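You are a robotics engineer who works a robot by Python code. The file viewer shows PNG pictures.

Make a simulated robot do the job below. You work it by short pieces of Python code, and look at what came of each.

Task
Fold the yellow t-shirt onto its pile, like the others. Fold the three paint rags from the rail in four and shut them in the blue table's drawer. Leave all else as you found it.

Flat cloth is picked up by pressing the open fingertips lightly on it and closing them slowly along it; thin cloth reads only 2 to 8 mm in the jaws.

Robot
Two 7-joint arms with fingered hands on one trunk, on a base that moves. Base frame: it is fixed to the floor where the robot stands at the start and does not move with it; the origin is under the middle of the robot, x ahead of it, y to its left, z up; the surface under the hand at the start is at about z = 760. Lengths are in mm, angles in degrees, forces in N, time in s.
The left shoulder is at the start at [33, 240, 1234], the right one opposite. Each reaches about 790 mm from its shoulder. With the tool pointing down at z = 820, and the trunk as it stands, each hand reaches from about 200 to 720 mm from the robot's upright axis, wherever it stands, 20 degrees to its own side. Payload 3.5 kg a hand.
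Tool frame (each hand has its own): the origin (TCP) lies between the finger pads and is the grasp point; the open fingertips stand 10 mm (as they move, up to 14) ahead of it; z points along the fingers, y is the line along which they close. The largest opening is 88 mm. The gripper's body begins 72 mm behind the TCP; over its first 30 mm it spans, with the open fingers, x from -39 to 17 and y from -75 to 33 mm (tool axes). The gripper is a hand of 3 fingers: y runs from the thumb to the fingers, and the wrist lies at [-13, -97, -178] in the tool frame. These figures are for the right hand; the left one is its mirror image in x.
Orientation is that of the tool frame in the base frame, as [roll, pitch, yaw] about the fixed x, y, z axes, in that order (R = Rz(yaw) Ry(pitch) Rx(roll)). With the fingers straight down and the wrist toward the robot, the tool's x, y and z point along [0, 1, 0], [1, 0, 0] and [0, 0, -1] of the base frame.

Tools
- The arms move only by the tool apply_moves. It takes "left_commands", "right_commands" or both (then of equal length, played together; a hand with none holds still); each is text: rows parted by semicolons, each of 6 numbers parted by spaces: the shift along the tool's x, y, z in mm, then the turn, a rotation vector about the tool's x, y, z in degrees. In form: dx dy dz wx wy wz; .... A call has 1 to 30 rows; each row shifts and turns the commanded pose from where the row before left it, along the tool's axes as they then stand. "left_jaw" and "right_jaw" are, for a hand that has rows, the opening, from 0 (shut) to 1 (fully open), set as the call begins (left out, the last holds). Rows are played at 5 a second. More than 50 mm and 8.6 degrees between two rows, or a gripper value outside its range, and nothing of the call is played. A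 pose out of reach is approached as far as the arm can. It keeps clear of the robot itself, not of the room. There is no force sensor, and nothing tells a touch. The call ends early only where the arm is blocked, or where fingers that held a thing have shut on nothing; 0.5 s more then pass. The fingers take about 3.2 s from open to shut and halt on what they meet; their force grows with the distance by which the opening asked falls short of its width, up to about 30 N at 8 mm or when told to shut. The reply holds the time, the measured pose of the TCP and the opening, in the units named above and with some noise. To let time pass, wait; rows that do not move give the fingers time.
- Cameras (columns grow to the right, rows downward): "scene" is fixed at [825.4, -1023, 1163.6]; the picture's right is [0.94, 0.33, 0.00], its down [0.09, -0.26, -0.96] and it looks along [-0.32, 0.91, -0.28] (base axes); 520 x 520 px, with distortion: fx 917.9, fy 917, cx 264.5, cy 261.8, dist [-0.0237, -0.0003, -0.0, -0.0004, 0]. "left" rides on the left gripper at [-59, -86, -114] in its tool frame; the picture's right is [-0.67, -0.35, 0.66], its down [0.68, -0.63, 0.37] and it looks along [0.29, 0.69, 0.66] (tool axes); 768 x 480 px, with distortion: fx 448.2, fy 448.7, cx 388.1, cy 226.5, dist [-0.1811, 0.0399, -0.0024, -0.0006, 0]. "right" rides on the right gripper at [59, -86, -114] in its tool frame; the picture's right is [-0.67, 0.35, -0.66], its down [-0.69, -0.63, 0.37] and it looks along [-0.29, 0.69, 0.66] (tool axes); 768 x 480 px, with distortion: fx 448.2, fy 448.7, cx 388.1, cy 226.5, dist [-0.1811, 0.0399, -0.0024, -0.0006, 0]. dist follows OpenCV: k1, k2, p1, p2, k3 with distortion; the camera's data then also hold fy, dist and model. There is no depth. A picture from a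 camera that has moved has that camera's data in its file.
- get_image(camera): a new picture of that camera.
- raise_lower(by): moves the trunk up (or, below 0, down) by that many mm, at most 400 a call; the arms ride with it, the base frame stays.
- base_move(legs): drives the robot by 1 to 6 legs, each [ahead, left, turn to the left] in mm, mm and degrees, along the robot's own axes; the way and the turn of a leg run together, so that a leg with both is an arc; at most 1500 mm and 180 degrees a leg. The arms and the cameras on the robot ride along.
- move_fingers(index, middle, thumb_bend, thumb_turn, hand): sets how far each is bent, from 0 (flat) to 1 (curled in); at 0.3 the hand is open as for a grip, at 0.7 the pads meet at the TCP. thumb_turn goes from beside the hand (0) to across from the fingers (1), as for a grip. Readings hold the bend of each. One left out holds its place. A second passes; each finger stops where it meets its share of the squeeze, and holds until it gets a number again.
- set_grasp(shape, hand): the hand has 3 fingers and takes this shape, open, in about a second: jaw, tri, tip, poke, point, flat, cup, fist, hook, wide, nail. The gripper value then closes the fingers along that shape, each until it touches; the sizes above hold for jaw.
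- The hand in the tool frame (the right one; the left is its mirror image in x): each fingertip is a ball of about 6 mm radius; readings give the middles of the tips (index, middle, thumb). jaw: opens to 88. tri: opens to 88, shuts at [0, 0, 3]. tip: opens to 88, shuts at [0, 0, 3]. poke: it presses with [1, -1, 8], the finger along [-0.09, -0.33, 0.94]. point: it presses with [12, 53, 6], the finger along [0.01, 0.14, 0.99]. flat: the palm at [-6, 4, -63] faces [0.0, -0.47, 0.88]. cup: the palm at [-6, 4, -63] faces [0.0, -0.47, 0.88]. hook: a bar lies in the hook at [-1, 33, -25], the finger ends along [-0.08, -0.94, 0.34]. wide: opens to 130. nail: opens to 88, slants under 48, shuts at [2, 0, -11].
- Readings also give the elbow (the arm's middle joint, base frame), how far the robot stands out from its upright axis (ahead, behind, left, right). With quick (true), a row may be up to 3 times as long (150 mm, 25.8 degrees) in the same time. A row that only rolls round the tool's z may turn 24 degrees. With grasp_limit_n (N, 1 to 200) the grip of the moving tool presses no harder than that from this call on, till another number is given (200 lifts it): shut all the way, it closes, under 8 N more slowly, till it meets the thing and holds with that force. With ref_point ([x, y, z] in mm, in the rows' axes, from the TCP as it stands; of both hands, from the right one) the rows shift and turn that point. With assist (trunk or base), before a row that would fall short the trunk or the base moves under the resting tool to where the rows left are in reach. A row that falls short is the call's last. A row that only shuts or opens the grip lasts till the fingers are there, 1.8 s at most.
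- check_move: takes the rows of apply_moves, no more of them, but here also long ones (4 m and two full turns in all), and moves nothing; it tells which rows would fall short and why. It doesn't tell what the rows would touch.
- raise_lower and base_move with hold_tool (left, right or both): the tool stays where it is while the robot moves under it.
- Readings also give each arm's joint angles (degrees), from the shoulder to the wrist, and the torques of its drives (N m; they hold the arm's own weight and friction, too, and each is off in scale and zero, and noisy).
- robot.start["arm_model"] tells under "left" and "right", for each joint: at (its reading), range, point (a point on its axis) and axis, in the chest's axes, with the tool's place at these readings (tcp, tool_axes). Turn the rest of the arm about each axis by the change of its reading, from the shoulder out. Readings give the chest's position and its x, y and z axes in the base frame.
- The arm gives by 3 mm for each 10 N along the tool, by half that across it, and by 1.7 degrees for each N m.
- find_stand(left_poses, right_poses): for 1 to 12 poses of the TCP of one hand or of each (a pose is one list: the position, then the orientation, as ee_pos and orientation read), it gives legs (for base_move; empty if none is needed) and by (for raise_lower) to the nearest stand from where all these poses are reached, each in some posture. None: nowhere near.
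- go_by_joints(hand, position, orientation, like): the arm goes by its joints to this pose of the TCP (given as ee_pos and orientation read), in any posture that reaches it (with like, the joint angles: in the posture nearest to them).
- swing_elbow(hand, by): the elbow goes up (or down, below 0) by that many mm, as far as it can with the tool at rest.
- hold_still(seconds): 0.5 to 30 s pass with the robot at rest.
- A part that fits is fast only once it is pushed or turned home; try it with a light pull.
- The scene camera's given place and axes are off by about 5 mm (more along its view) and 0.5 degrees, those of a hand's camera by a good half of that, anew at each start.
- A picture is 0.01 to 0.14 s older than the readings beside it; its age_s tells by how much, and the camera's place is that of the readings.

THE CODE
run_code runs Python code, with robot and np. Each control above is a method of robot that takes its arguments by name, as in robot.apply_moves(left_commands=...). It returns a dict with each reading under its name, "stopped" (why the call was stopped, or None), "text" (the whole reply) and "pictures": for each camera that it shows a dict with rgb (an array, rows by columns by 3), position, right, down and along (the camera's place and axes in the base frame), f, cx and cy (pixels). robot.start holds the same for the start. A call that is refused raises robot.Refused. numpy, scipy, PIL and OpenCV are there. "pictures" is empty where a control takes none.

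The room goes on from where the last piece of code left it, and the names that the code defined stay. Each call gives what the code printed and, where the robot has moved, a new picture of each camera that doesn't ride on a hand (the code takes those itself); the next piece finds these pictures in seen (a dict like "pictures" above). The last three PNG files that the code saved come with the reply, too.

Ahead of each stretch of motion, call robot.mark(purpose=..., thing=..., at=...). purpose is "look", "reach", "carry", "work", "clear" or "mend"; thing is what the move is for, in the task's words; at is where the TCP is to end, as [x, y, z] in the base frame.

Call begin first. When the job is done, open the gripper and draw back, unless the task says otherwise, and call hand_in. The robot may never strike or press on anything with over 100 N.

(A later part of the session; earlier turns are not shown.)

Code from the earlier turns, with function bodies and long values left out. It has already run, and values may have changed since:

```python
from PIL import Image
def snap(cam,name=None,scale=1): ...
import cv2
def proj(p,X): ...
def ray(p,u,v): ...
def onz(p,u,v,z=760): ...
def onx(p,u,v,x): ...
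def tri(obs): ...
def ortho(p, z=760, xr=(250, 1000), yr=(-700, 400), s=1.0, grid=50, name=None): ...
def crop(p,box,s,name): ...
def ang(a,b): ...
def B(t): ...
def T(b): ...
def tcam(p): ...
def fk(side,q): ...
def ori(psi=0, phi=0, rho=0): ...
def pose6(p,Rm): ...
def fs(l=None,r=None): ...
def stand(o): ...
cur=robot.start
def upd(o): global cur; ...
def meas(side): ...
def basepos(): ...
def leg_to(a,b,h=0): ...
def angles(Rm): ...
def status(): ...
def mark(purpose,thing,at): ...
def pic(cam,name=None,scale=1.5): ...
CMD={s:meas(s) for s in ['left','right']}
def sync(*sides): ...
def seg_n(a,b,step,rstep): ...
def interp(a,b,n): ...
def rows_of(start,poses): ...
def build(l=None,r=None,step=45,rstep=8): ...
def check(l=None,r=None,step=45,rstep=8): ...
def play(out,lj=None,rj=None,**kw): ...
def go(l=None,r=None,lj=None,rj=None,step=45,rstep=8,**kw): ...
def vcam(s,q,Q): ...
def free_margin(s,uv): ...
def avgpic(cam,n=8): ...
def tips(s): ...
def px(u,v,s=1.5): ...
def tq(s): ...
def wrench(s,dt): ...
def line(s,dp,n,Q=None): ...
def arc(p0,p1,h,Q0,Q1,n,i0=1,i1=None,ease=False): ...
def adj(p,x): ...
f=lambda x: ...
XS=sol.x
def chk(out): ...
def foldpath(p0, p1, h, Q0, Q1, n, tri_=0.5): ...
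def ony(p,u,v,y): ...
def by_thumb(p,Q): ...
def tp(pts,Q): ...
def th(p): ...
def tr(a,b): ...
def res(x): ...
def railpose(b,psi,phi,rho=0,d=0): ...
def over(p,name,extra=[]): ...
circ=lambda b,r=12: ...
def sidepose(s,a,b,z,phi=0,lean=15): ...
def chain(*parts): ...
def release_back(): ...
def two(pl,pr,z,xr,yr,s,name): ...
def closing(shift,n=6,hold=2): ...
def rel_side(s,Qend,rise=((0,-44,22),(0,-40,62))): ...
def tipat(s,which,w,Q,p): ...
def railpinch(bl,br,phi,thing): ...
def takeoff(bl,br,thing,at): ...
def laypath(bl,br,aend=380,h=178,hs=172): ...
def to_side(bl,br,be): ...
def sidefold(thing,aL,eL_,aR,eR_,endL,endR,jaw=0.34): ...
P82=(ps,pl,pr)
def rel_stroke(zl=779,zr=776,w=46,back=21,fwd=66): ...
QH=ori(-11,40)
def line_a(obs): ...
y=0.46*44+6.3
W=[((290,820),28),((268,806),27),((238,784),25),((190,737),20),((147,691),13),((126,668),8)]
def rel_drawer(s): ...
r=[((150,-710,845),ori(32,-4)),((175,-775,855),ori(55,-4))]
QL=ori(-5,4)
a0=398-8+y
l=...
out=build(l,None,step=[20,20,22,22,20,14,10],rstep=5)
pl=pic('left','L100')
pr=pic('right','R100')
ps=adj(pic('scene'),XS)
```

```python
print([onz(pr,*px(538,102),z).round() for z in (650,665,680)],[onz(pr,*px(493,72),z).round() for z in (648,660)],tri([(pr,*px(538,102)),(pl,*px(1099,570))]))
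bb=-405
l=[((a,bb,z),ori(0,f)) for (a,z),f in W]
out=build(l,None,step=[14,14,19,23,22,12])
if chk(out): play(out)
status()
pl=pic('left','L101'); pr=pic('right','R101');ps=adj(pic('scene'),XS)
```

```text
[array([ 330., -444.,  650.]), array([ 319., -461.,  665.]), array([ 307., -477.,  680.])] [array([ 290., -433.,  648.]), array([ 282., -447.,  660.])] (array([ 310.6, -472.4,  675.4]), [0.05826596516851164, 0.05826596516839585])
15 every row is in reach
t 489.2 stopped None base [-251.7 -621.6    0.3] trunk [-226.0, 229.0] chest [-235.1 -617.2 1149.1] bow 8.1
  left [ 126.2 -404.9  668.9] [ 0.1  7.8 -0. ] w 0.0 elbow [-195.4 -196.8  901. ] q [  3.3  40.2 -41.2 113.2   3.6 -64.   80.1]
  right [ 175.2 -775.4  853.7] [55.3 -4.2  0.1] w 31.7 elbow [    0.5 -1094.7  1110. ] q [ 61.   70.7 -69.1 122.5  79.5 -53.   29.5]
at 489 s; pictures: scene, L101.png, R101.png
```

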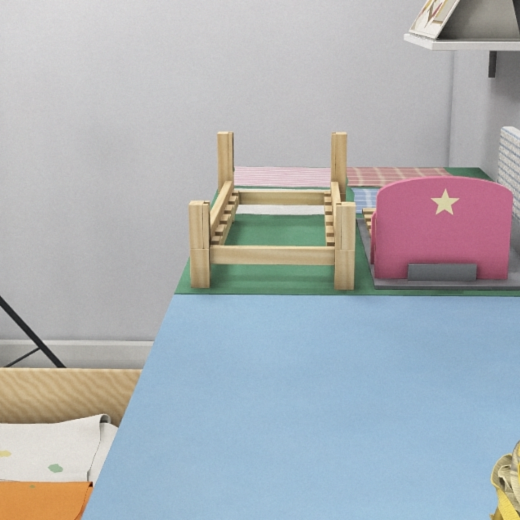

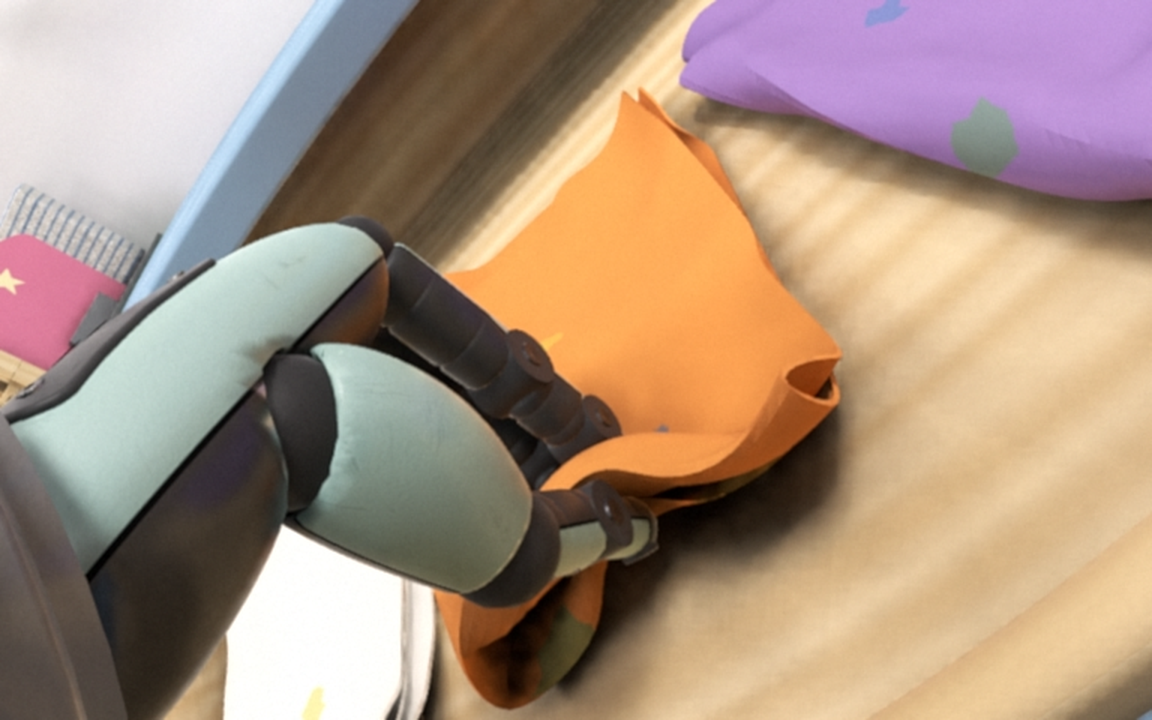

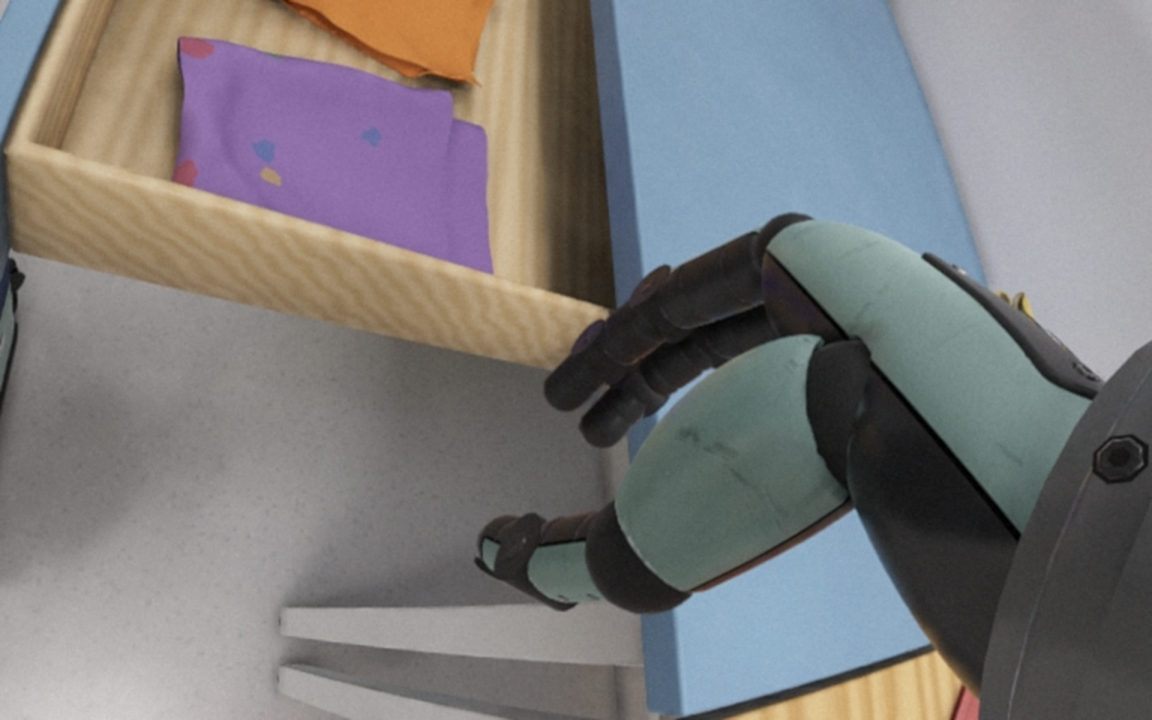

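```python
mark('clear','orange paint rag',(85,-392,785))
out=chain({'left':rel_drawer('left')},([((88,-392,785),ori(-6,4))],None,28,8))
if chk(out): play(out,0.36)
status()
pl=pic('left','L102'); pr=pic('right','R102');P102=(pl,pr);ps=adj(pic('scene'),XS)
two(pl,pr,654,(30,350),(-680,-140),1.3,'O102')
```

```text
10 every row is in reach
t 492.5 stopped None base [-251.7 -621.6    0.3] trunk [-226.0, 229.0] chest [-235.  -616.9 1148.8] bow 8.1
  left [  87.7 -392.3  785.8] [-6.1  4.3  0.1] w 33.0 elbow [-202.1 -144.4  950. ] q [  0.3  53.1 -31.9 139.5  28.7 -82.1  76.3]
  right [ 175.2 -775.2  853.7] [55.3 -4.2  0.1] w 31.7 elbow [    0.5 -1094.7  1110. ] q [ 61.   70.8 -69.1 122.6  79.5 -53.   29.6]
at 493 s; pictures: scene, L102.png, R102.png, O102.png
```

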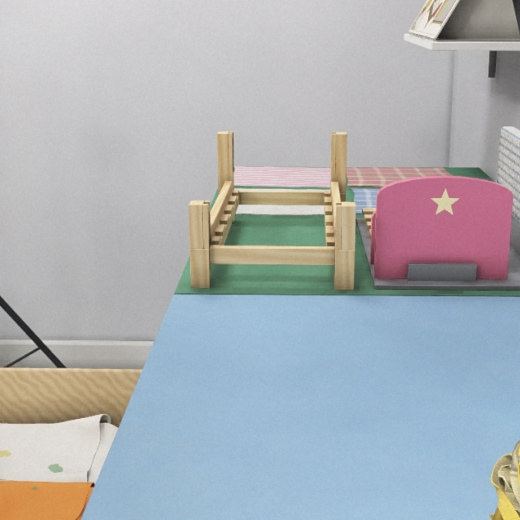

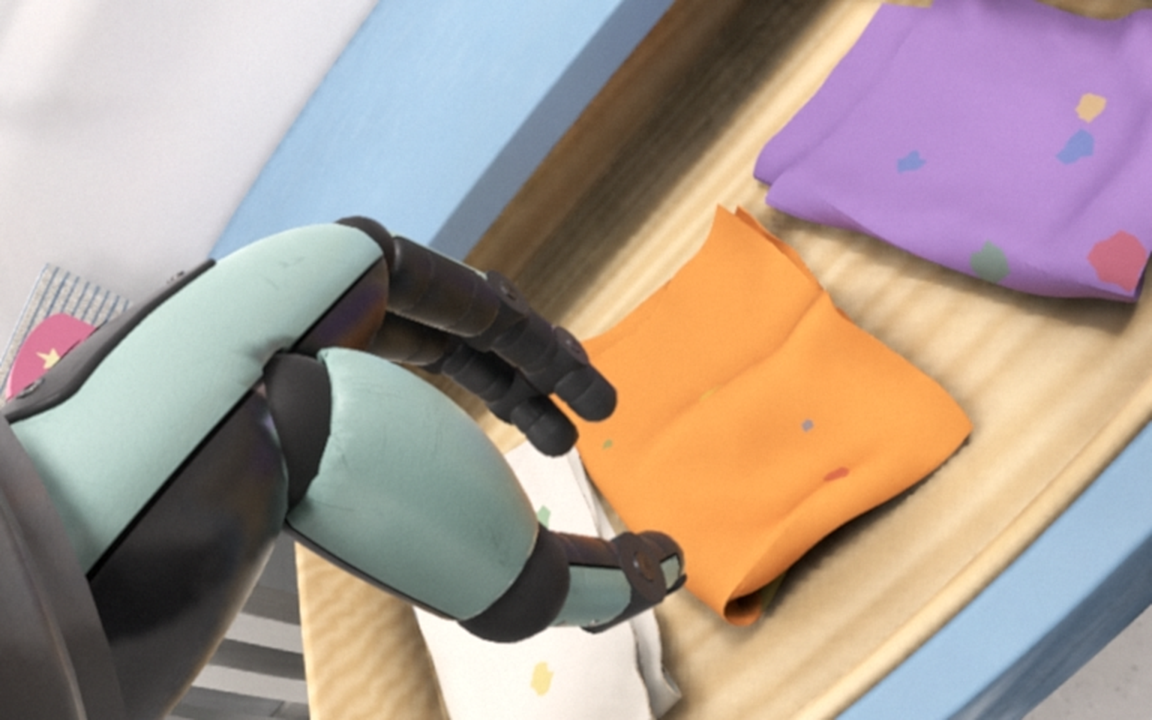

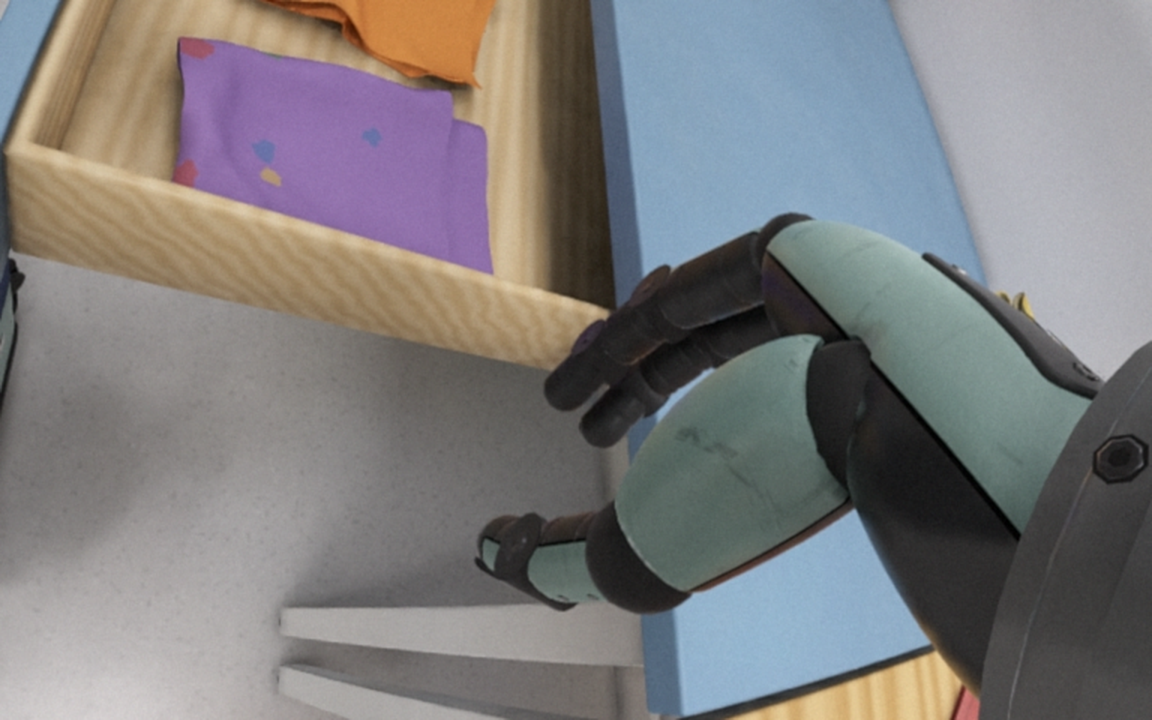

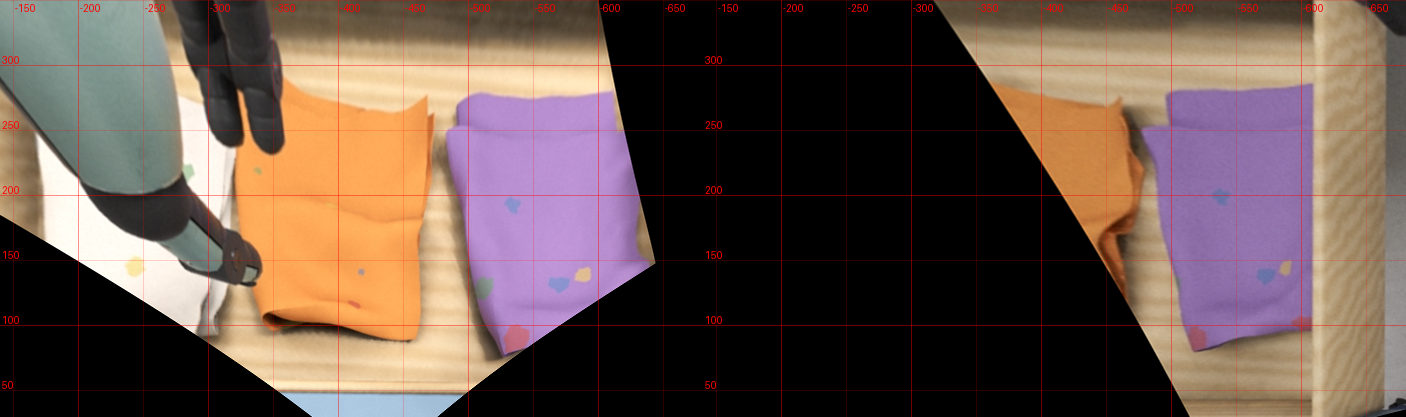

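```python
crop(pl,(340,110,680,440),3,'c1');crop(pr,(150,0,350,80),5,'c2')
print('ruck right end',tri([(pl,*px(823,290)),(pr,*px(346,24))]),'corner',tri([(pl,*px(719,205)),(pr,*px(474,76))]))
print('purple corner',tri([(pl,*px(1137,300)),(pr,*px(180,38))]),tri([(pl,*px(767,200)),(pr,*px(450,91))]))
print('orange green spot',tri([(pl,*px(608,444)),(ps,35,488)]))
```

```text
ruck right end (array([ 172. , -464.3,  663.3]), [2.299512841181676, 2.2995128411818264]) corner (array([ 261.8, -466.5,  666.2]), [0.7843284493839003, 0.7843284493836775])
purple corner (array([  77.2, -524.5,  659.8]), [3.7076751164237756, 3.707675116423785]) (array([ 246.3, -483.1,  658.8]), [2.1023443991514545, 2.1023443991514594])
orange green spot (array([ 209.4, -342.5,  663.2]), [0.1841455537404492, 0.18414555374035116])
at 493 s; pictures: c1.png, c2.png
```

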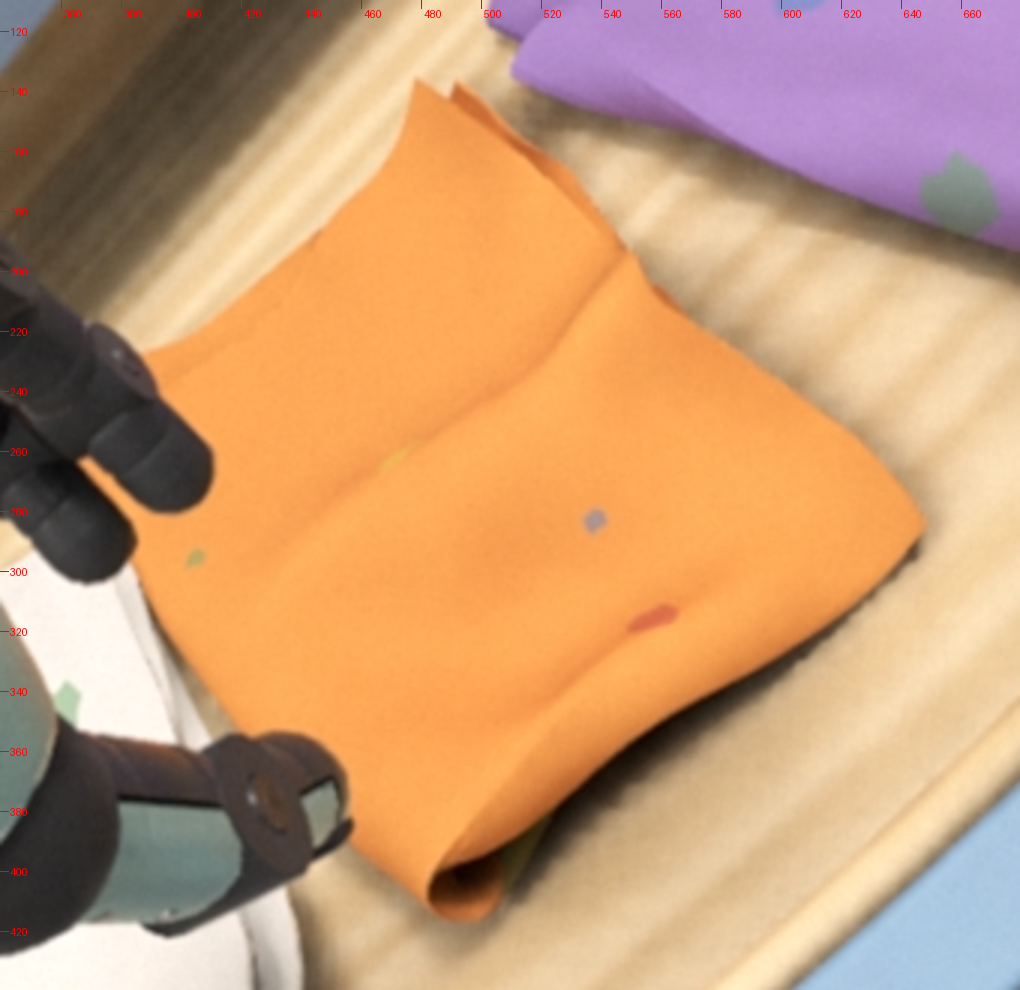

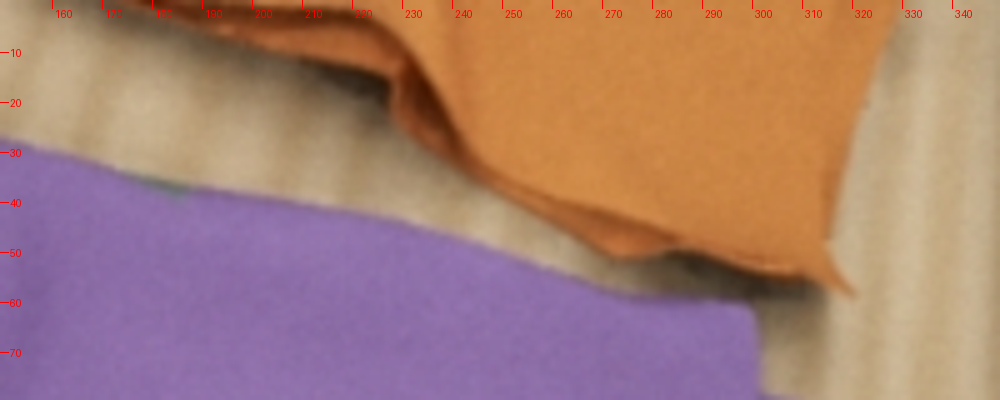

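```python
gH=np.array([-12.5,-386,677.5])
mark('reach',"blue table's drawer",gH)
l=[((45,-390,766),ori(-8,15)),((5,-388,752),ori(-10,27)),((-24,-386,726),ori(-11,38)),(gH-QH[:,2]*24,QH),(gH,QH)]
out=build(l,None,step=[26,24,22,18,12])
if chk(chain(out,([(gH+[300,0,0],QH)],None,30,8))):
    play(out,0.36);status();print(tips('left'))
    pl=pic('left','L103')
```

```text
20 every row is in reach
t 495.0 stopped None base [-251.8 -621.5    0.3] trunk [-226.0, 229.0] chest [-236.2 -617.2 1148.6] bow 8.0
  left [ -12.9 -386.4  678.5] [-10.9  40.2   0.1] w 32.7 elbow [-359.6 -206.4  949. ] q [ -29.6   39.9  -37.2  106.7 -108.1  -41.7  149. ]
  right [ 174.9 -775.3  853.9] [55.3 -4.2  0.1] w 31.7 elbow [    0.5 -1094.7  1109. ] q [ 61.1  70.7 -69.1 122.4  79.7 -53.   29.4]
[[   4.1 -394.9  690.5]
 [   6.7 -380.9  690.1]
 [ -29.7 -383.2  662.3]]
at 495 s; pictures: scene, L103.png
```

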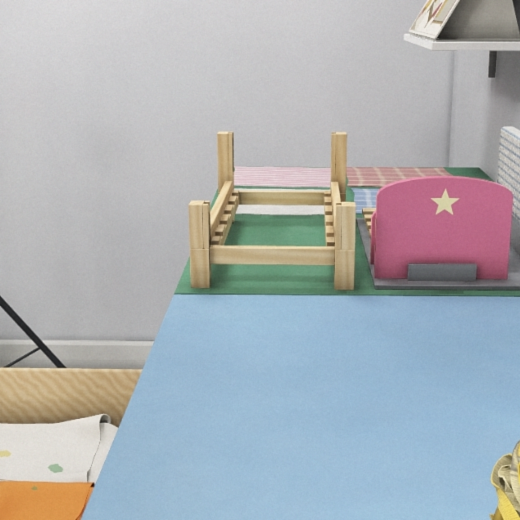

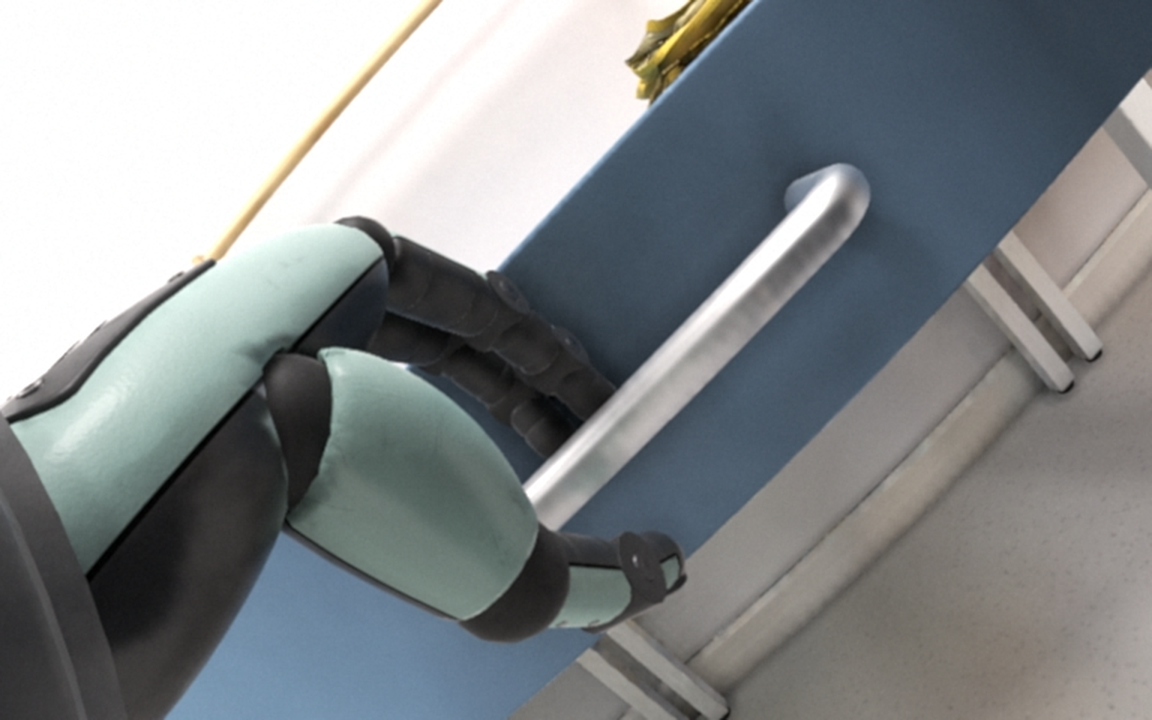

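```python
status();print(CMD['left'][0],gH,tips('left'))
pl=pic('left','L104');pr=pic('right','R104')
```

```text
t 495.0 stopped None base [-251.8 -621.5    0.3] trunk [-226.0, 229.0] chest [-236.2 -617.2 1148.6] bow 8.0
  left [ -12.9 -386.4  678.5] [-10.9  40.2   0.1] w 32.7 elbow [-359.6 -206.4  949. ] q [ -29.6   39.9  -37.2  106.7 -108.1  -41.7  149. ]
  right [ 174.9 -775.3  853.9] [55.3 -4.2  0.1] w 31.7 elbow [    0.5 -1094.7  1109. ] q [ 61.1  70.7 -69.1 122.4  79.7 -53.   29.4]
[ -12.5 -386.   677.5] [ -12.5 -386.   677.5] [[   4.1 -394.9  690.5]
 [   6.7 -380.9  690.1]
 [ -29.7 -383.2  662.3]]
at 495 s; pictures: L104.png, R104.png
```

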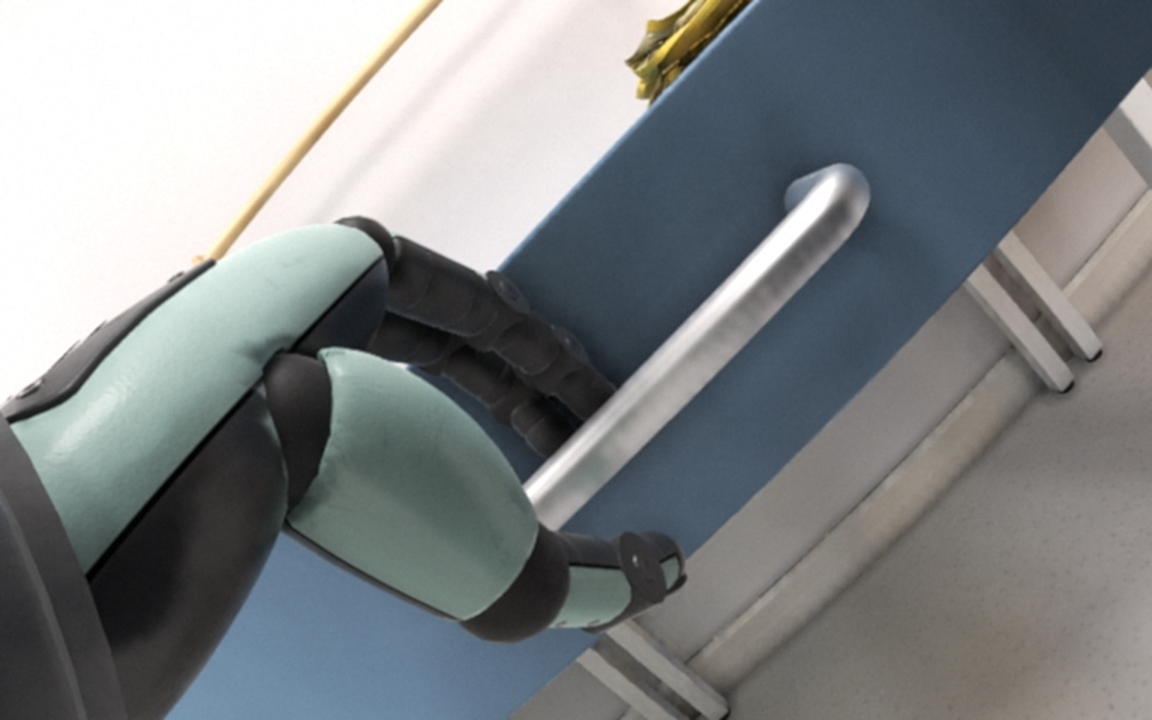

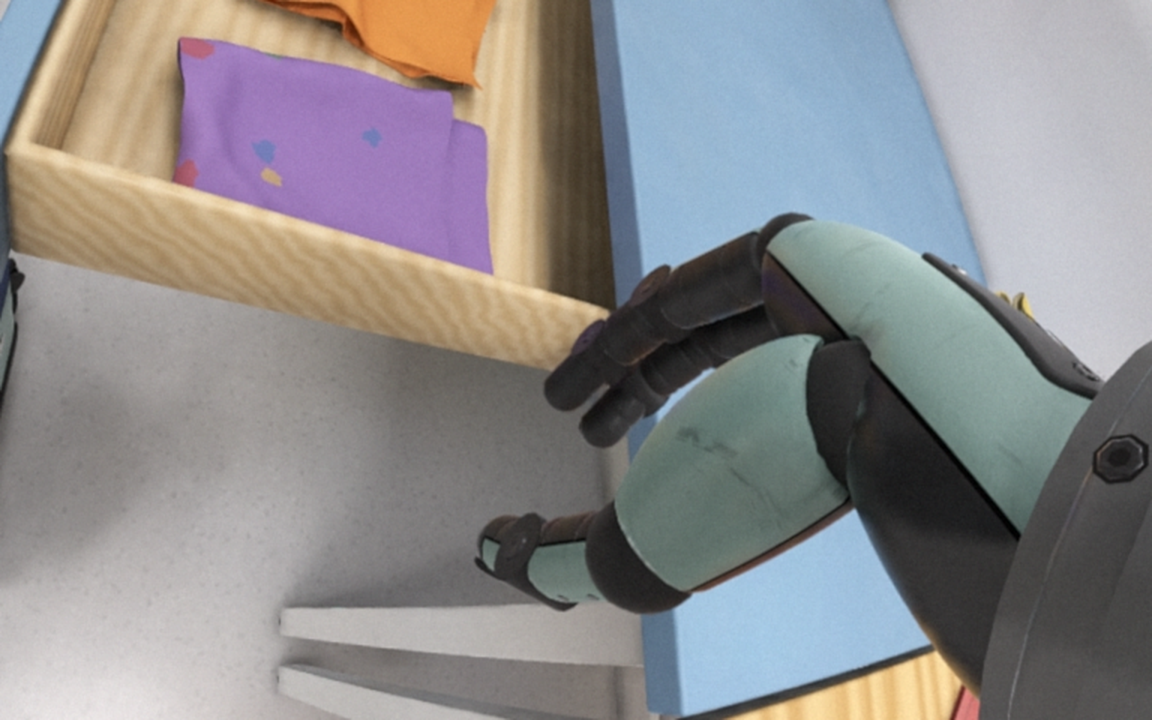

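```python
play({'left':[CMD['left']]*4},0);status()
mark('work',"blue table's drawer",gH+[300,0,0])
ds=[4,12,25,43,65,90,115,140,165,190,213,234,252,266,277,285,290,294,297]
ok=play({'left':[(gH+[d,0,0],QH) for d in ds]});status()
print('lag',(meas('left')[0]-CMD['left'][0]).round(1),cur['left_joint torques'])
pl=pic('left','L105');pr=pic('right','R105')
```

```text
t 497.2 stopped None base [-251.7 -621.6    0.3] trunk [-226.0, 229.0] chest [-234.8 -616.7 1148.4] bow 8.1
  left [ -11.  -385.8  676.5] [-10.6  40.   -0.1] w 0.0 elbow [-358.7 -206.7  948. ] q [ -29.3   39.8  -37.2  106.4 -108.   -41.6  149.2]
  right [ 175.6 -775.   853.7] [55.3 -4.2  0.1] w 31.7 elbow [    0.5 -1094.7  1109. ] q [ 61.1  70.8 -69.  122.6  79.6 -53.   29.5]
t 501.3 stopped None base [-251.7 -621.6    0.3] trunk [-226.0, 229.0] chest [-233.6 -617.3 1148.4] bow 8.2
  left [ 284.  -386.5  675.2] [-10.4  40.1  -0.3] w 0.0 elbow [-149.9 -256.   870. ] q [ 11.3  26.5 -26.1  78.2 -91.6 -13.8 128. ]
  right [ 175.7 -775.5  853.5] [55.3 -4.2  0.1] w 31.7 elbow [    0.2 -1095.6  1110. ] q [ 61.1  70.9 -69.  122.8  79.5 -53.1  29.7]
lag [-0.5 -0.5 -2.3] [9.53, 4.69, 9.53, 10.8, -0.34, -1.53, -0.03]
at 501 s; pictures: scene, L105.png, R105.png
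```

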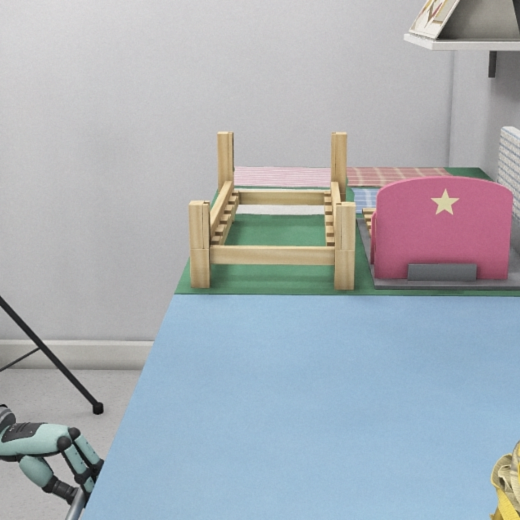

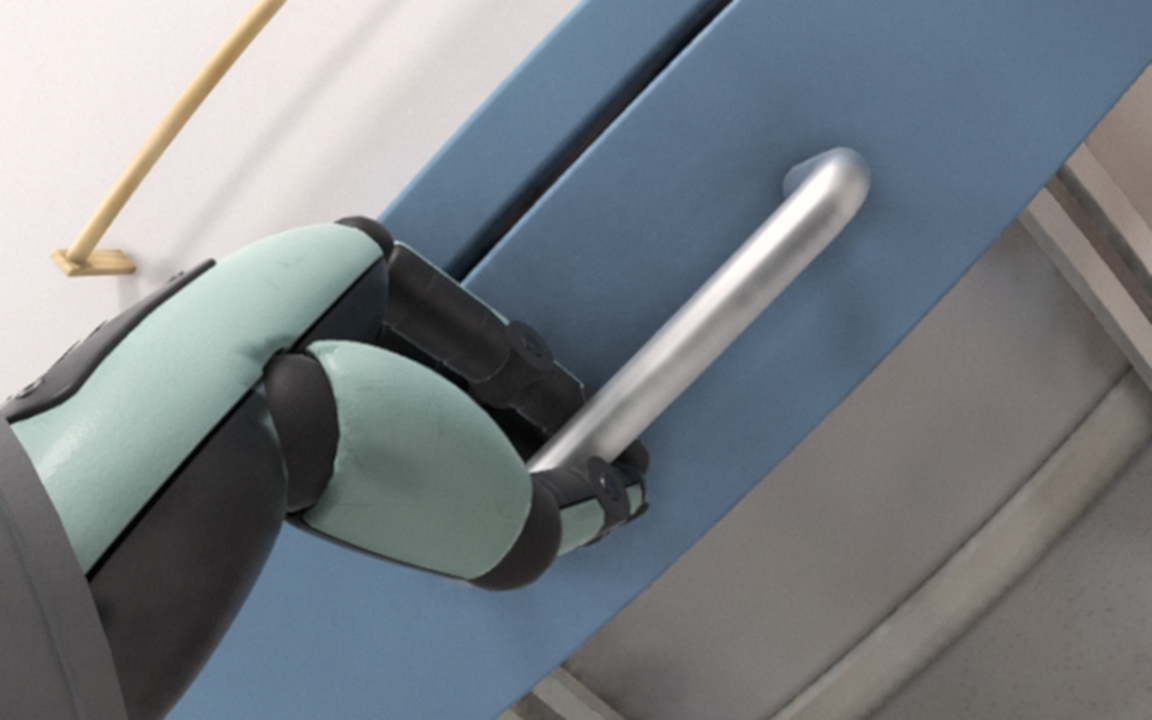

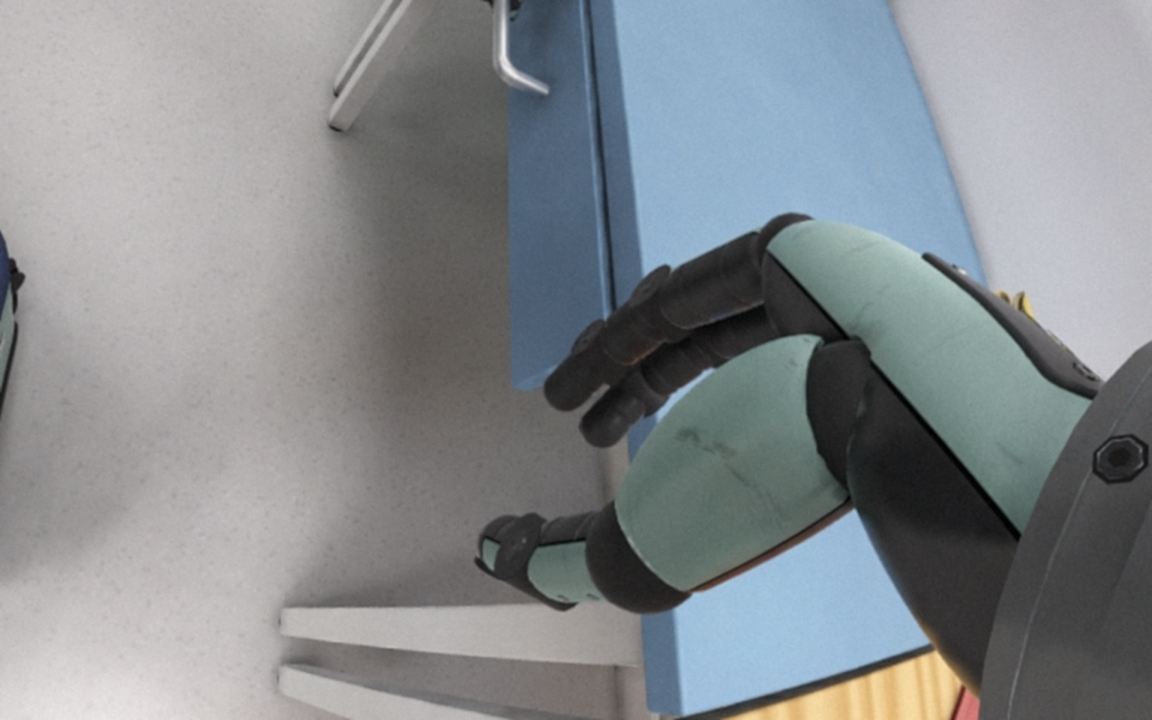

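```python
ok=play({'left':[(gH+[d,0,0],QH) for d in (299,301,302)]});status()
print('lag',(meas('left')[0]-CMD['left'][0]).round(1),cur['left_joint torques'])
pl=pic('left');pr=pic('right','R106')
def legfoot(p,q): return onz(p,*px(*q),683).round(1)
crop(pr,(310,0,440,130),5,'c1')
```

```text
t 502.2 stopped None base [-251.7 -621.6    0.3] trunk [-226.0, 229.0] chest [-233.9 -617.5 1148.4] bow 8.2
  left [ 288.6 -386.6  675.1] [-10.4  40.   -0.3] w 0.0 elbow [-145.1 -257.5  871. ] q [ 12.2  26.4 -26.3  77.2 -91.9 -13.9 128.7]
  right [ 175.5 -775.6  853.5] [55.3 -4.2  0.1] w 31.7 elbow [    0.2 -1095.6  1110. ] q [ 61.1  70.9 -69.  122.8  79.5 -53.   29.7]
lag [-0.9 -0.6 -2.4] [10.04, 5.24, 9.05, 9.93, -0.29, -1.48, -0.08]
at 502 s; pictures: scene, R106.png, c1.png
```

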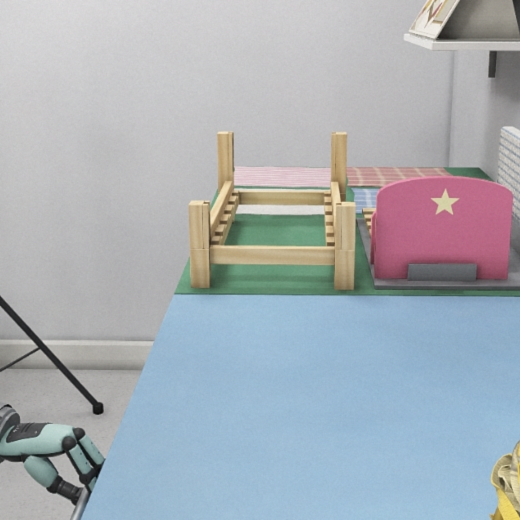

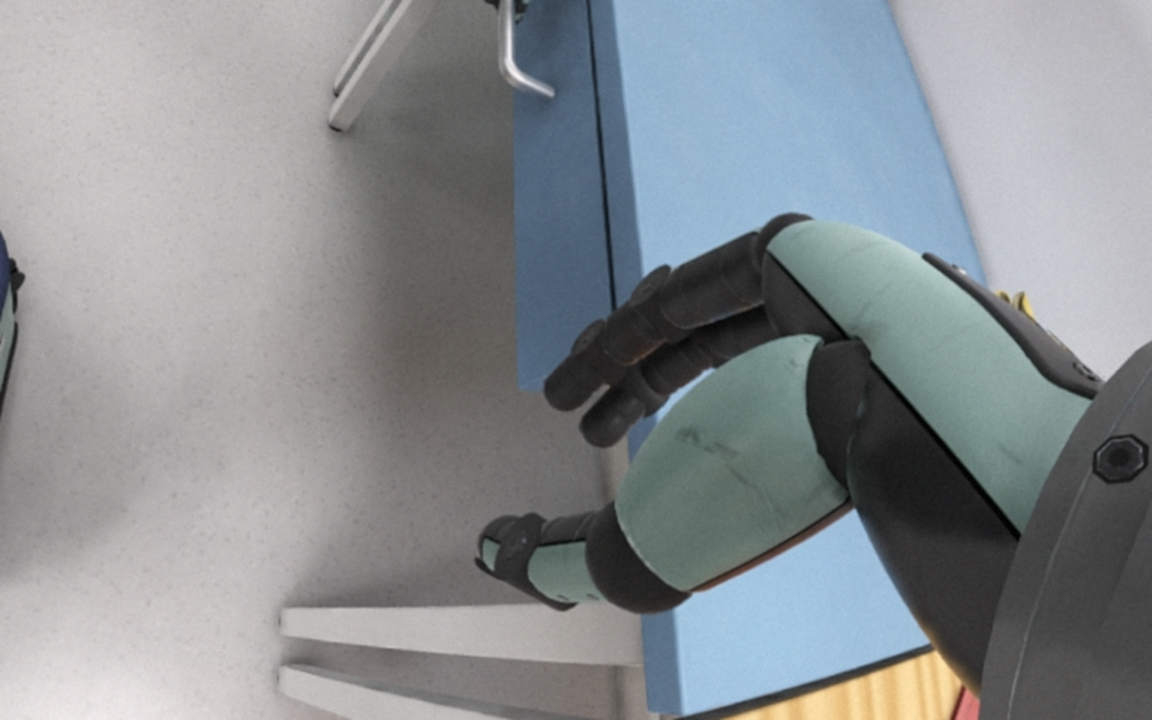

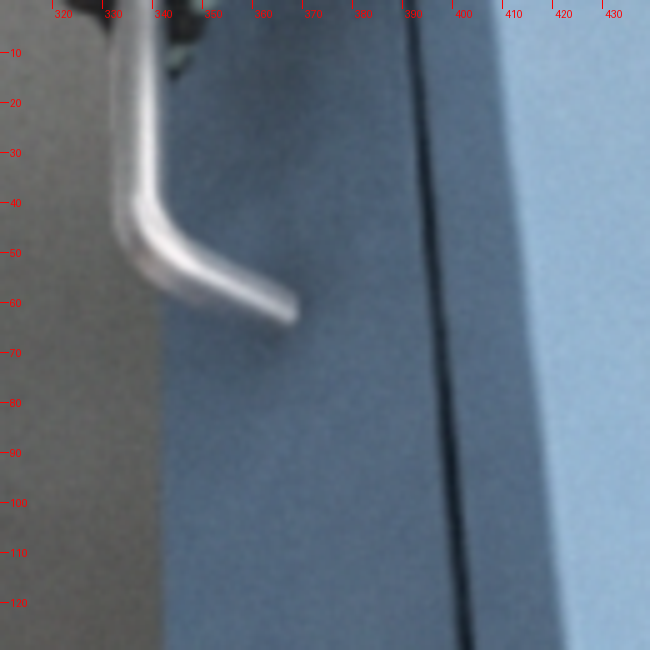

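```python
m0=meas('left')[0].copy()
ok=play({'left':[(gH+[d,0,0],QH) for d in (303.5,305)]})
print('moved',(meas('left')[0]-m0).round(1),'lag',(meas('left')[0]-CMD['left'][0]).round(1),cur['left_joint torques'])
ps=adj(pic('scene'),XS);pr2=pic('right')
A=Image.fromarray(P82[0]['rgb']).crop((60,450,130,520)).resize((490,490),Image.BICUBIC);Bb=Image.fromarray(ps['rgb']).crop((60,450,130,520)).resize((490,490),Image.BICUBIC)
I=Image.new('RGB',(980,490));I.paste(A,(0,0));I.paste(Bb,(490,0));I.save('c1.png')
for nm,p in (('before',pr),('after',pr2)):
    gq=cv2.cvtColor(p['rgb'],cv2.COLOR_RGB2GRAY).astype(float)[15:35,325:345].mean(0);print(nm,'bar column',325+(np.arange(20)*np.maximum(gq-gq.mean(),0)).sum()/np.maximum(gq-gq.mean(),0).sum())
```

```text
moved [2.6 0.  0.1] lag [-1.3 -0.6 -2.3] [10.16, 5.45, 9.78, 10.55, -0.31, -1.65, -0.07]
before bar column 338.7894665399756
after bar column 340.8924644105362
at 503 s; pictures: scene, c1.png
```

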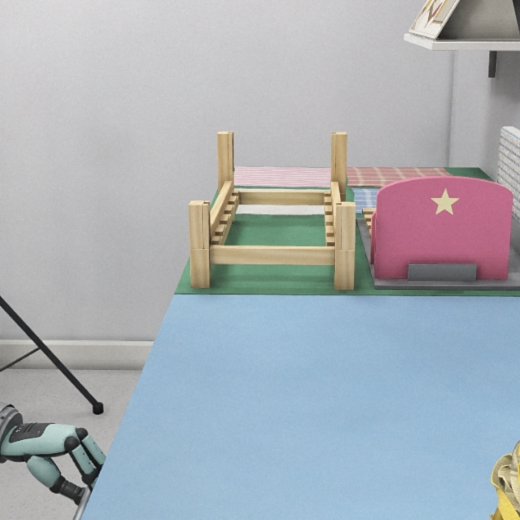

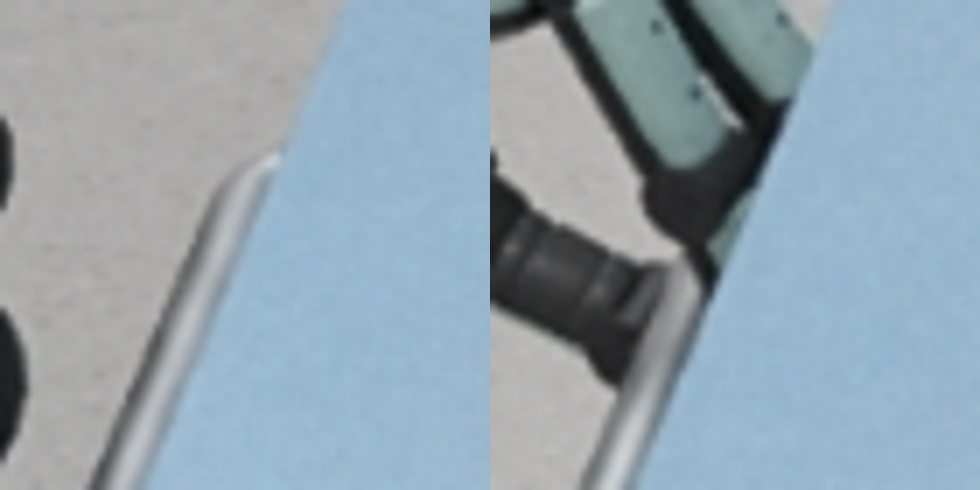

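```python
mark('clear',"blue table's drawer",(170,-386,830))
pH=CMD['left'][0].copy()+[-1.5,0,-1.5];zt=QH[:,2]
play({'left':[(pH,QH)]*4},0.29)
l=[(pH-zt*32,QH),((225,-386,760),ori(-10,30)),((175,-386,840),ori(-6,12))]
r=[((175,-776,857),ori(50,-2)),((178,-778,868),ori(34,4)),((182,-780,885),ori(14,10))]
out=build(l,r,step=[11,28,34])
if chk(out): play(out,0.3,0.36)
status()
ps=adj(pic('scene'),XS);pl=pic('left','L107');pr=pic('right','R107')
A=Image.fromarray(P82[0]['rgb']).crop((60,450,130,520)).resize((490,490),Image.BICUBIC);Bb=Image.fromarray(ps['rgb']).crop((60,450,130,520)).resize((490,490),Image.BICUBIC)
I=Image.new('RGB',(980,490));I.paste(A,(0,0));I.paste(Bb,(490,0));I.save('c1.png')
```

```text
9 every row is in reach
t 507.1 stopped None base [-251.7 -621.6    0.3] trunk [-226.0, 229.0] chest [-234.4 -616.9 1148. ] bow 8.2
  left [ 175.  -385.1  840.5] [-5.8 11.9  0.3] w 25.7 elbow [-118.7 -122.2  997. ] q [ 19.2  62.6 -36.2 135.   34.4 -78.8  84.9]
  right [ 182.  -780.   884.5] [14.1  9.8 -0.1] w 31.7 elbow [  -22.2 -1097.   1060. ] q [ 47.2  66.7 -57.  138.2  46.5 -84.7  96.8]
at 507 s; pictures: scene, L107.png, R107.png, c1.png
```

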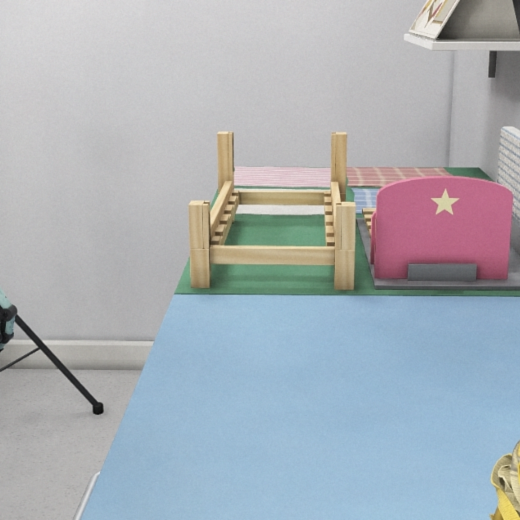

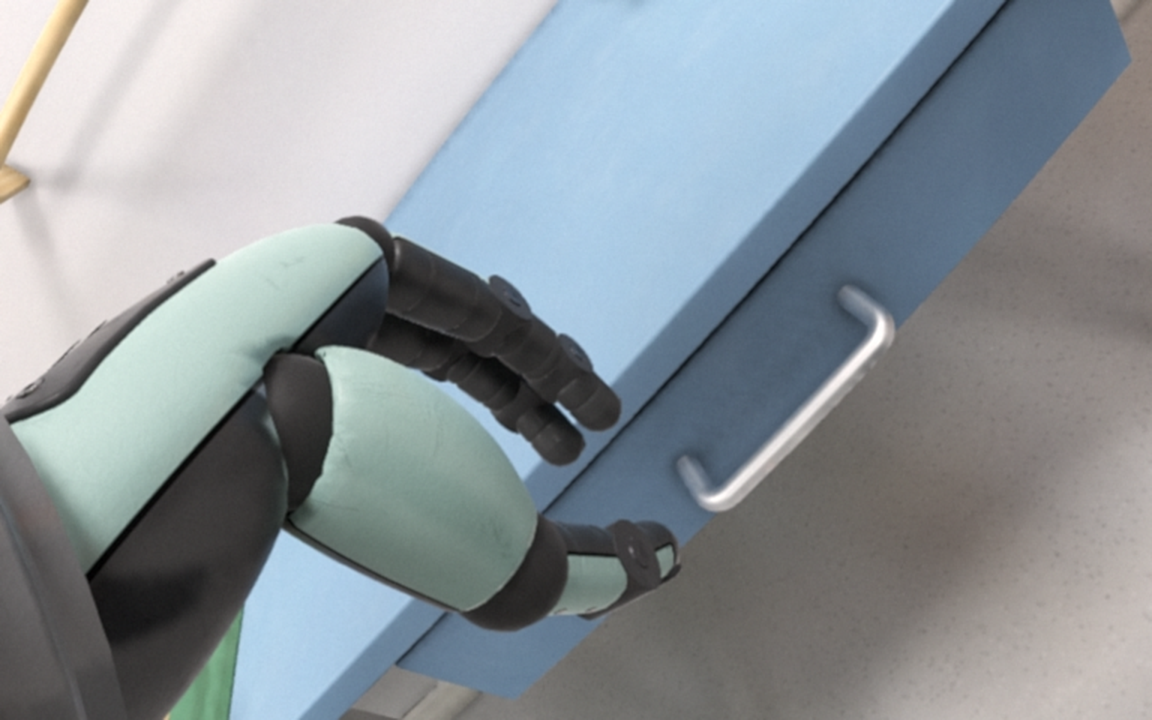

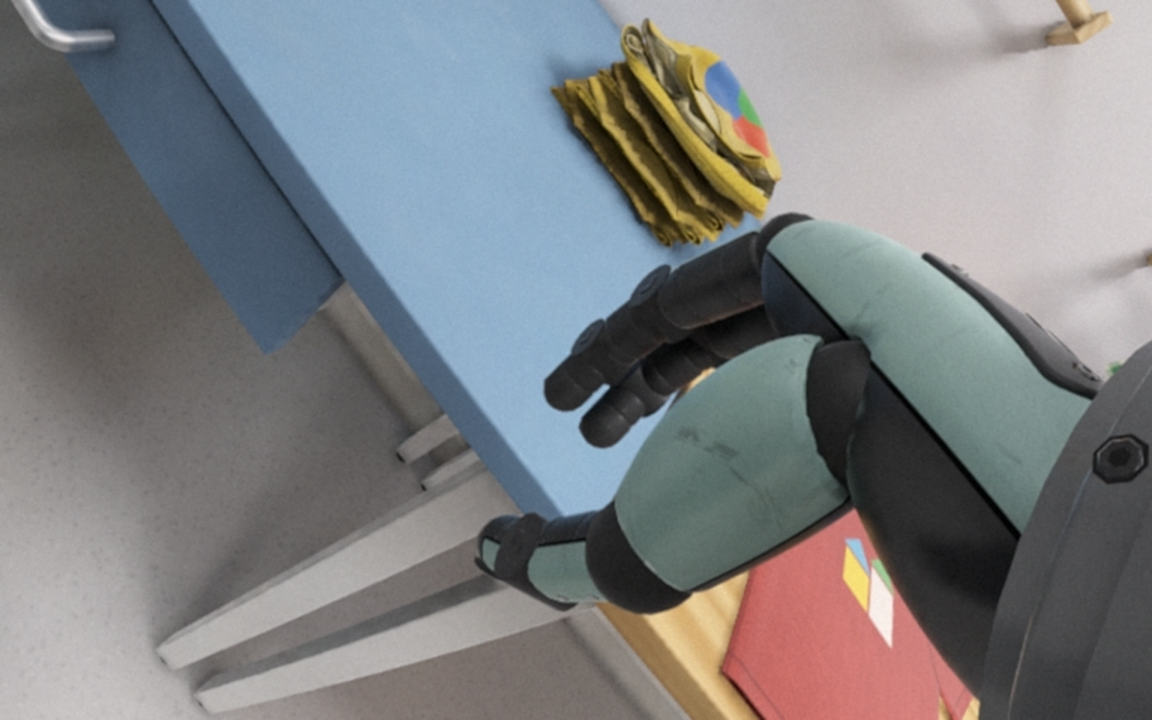

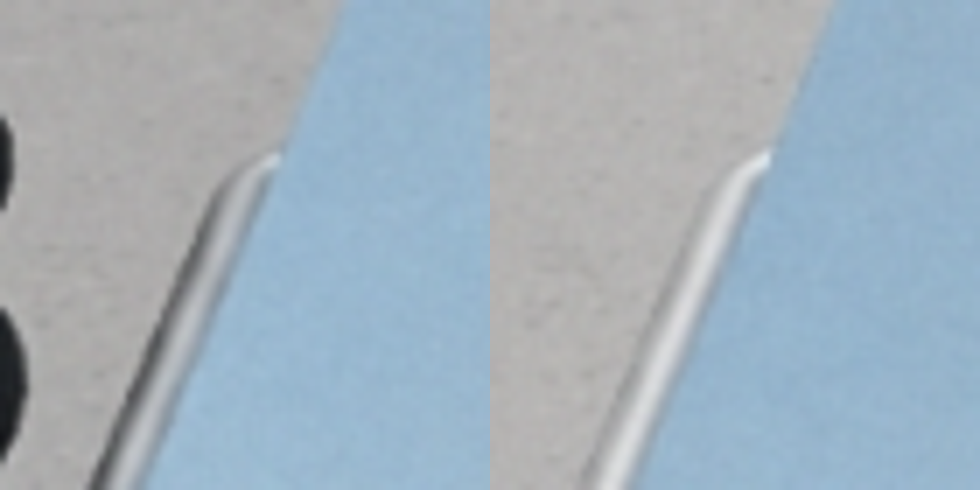

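```python
mark('clear',"blue table's drawer",(175,-386,840))
play({s:[CMD[s]] for s in ('left','right')},1,1);status()
s0=robot.start['pictures']['scene']['rgb'];s1=pic('scene')['rgb']
I=Image.new('RGB',(1040,520));I.paste(Image.fromarray(s0),(0,0));I.paste(Image.fromarray(s1),(520,0));I.save('final.png')
for nm,(x0,y0,x1,y1) in (('toy bed',(185,195,360,295)),('pink board',(368,172,515,292))):
    t=cv2.cvtColor(s0[y0:y1,x0:x1],cv2.COLOR_RGB2GRAY);w_=cv2.cvtColor(s1[y0-5:y1+5,x0-5:x1+5],cv2.COLOR_RGB2GRAY)
    m=cv2.matchTemplate(w_,t,cv2.TM_CCOEFF_NORMED);print(nm,'shift px',np.array(np.unravel_index(m.argmax(),m.shape))-5,round(float(m.max()),2))
pr=pic('right');crop(pr,(350,0,540,180),4,'c1')
```

```text
t 508.9 stopped None base [-251.7 -621.6    0.3] trunk [-226.0, 229.0] chest [-234.4 -616.9 1148. ] bow 8.2
  left [ 175.  -385.1  840.6] [-5.8 11.9  0.3] w 80.5 elbow [-118.7 -122.2  998. ] q [ 19.2  62.7 -36.2 135.   34.4 -78.8  84.9]
  right [ 181.9 -780.1  884.5] [14.1  9.8 -0.1] w 81.8 elbow [  -22.2 -1097.   1060. ] q [ 47.2  66.7 -57.  138.2  46.5 -84.7  96.8]
toy bed shift px [ 0 -5] 0.88
pink board shift px [0 0] 0.99
at 511 s; pictures: scene, final.png, c1.png
```

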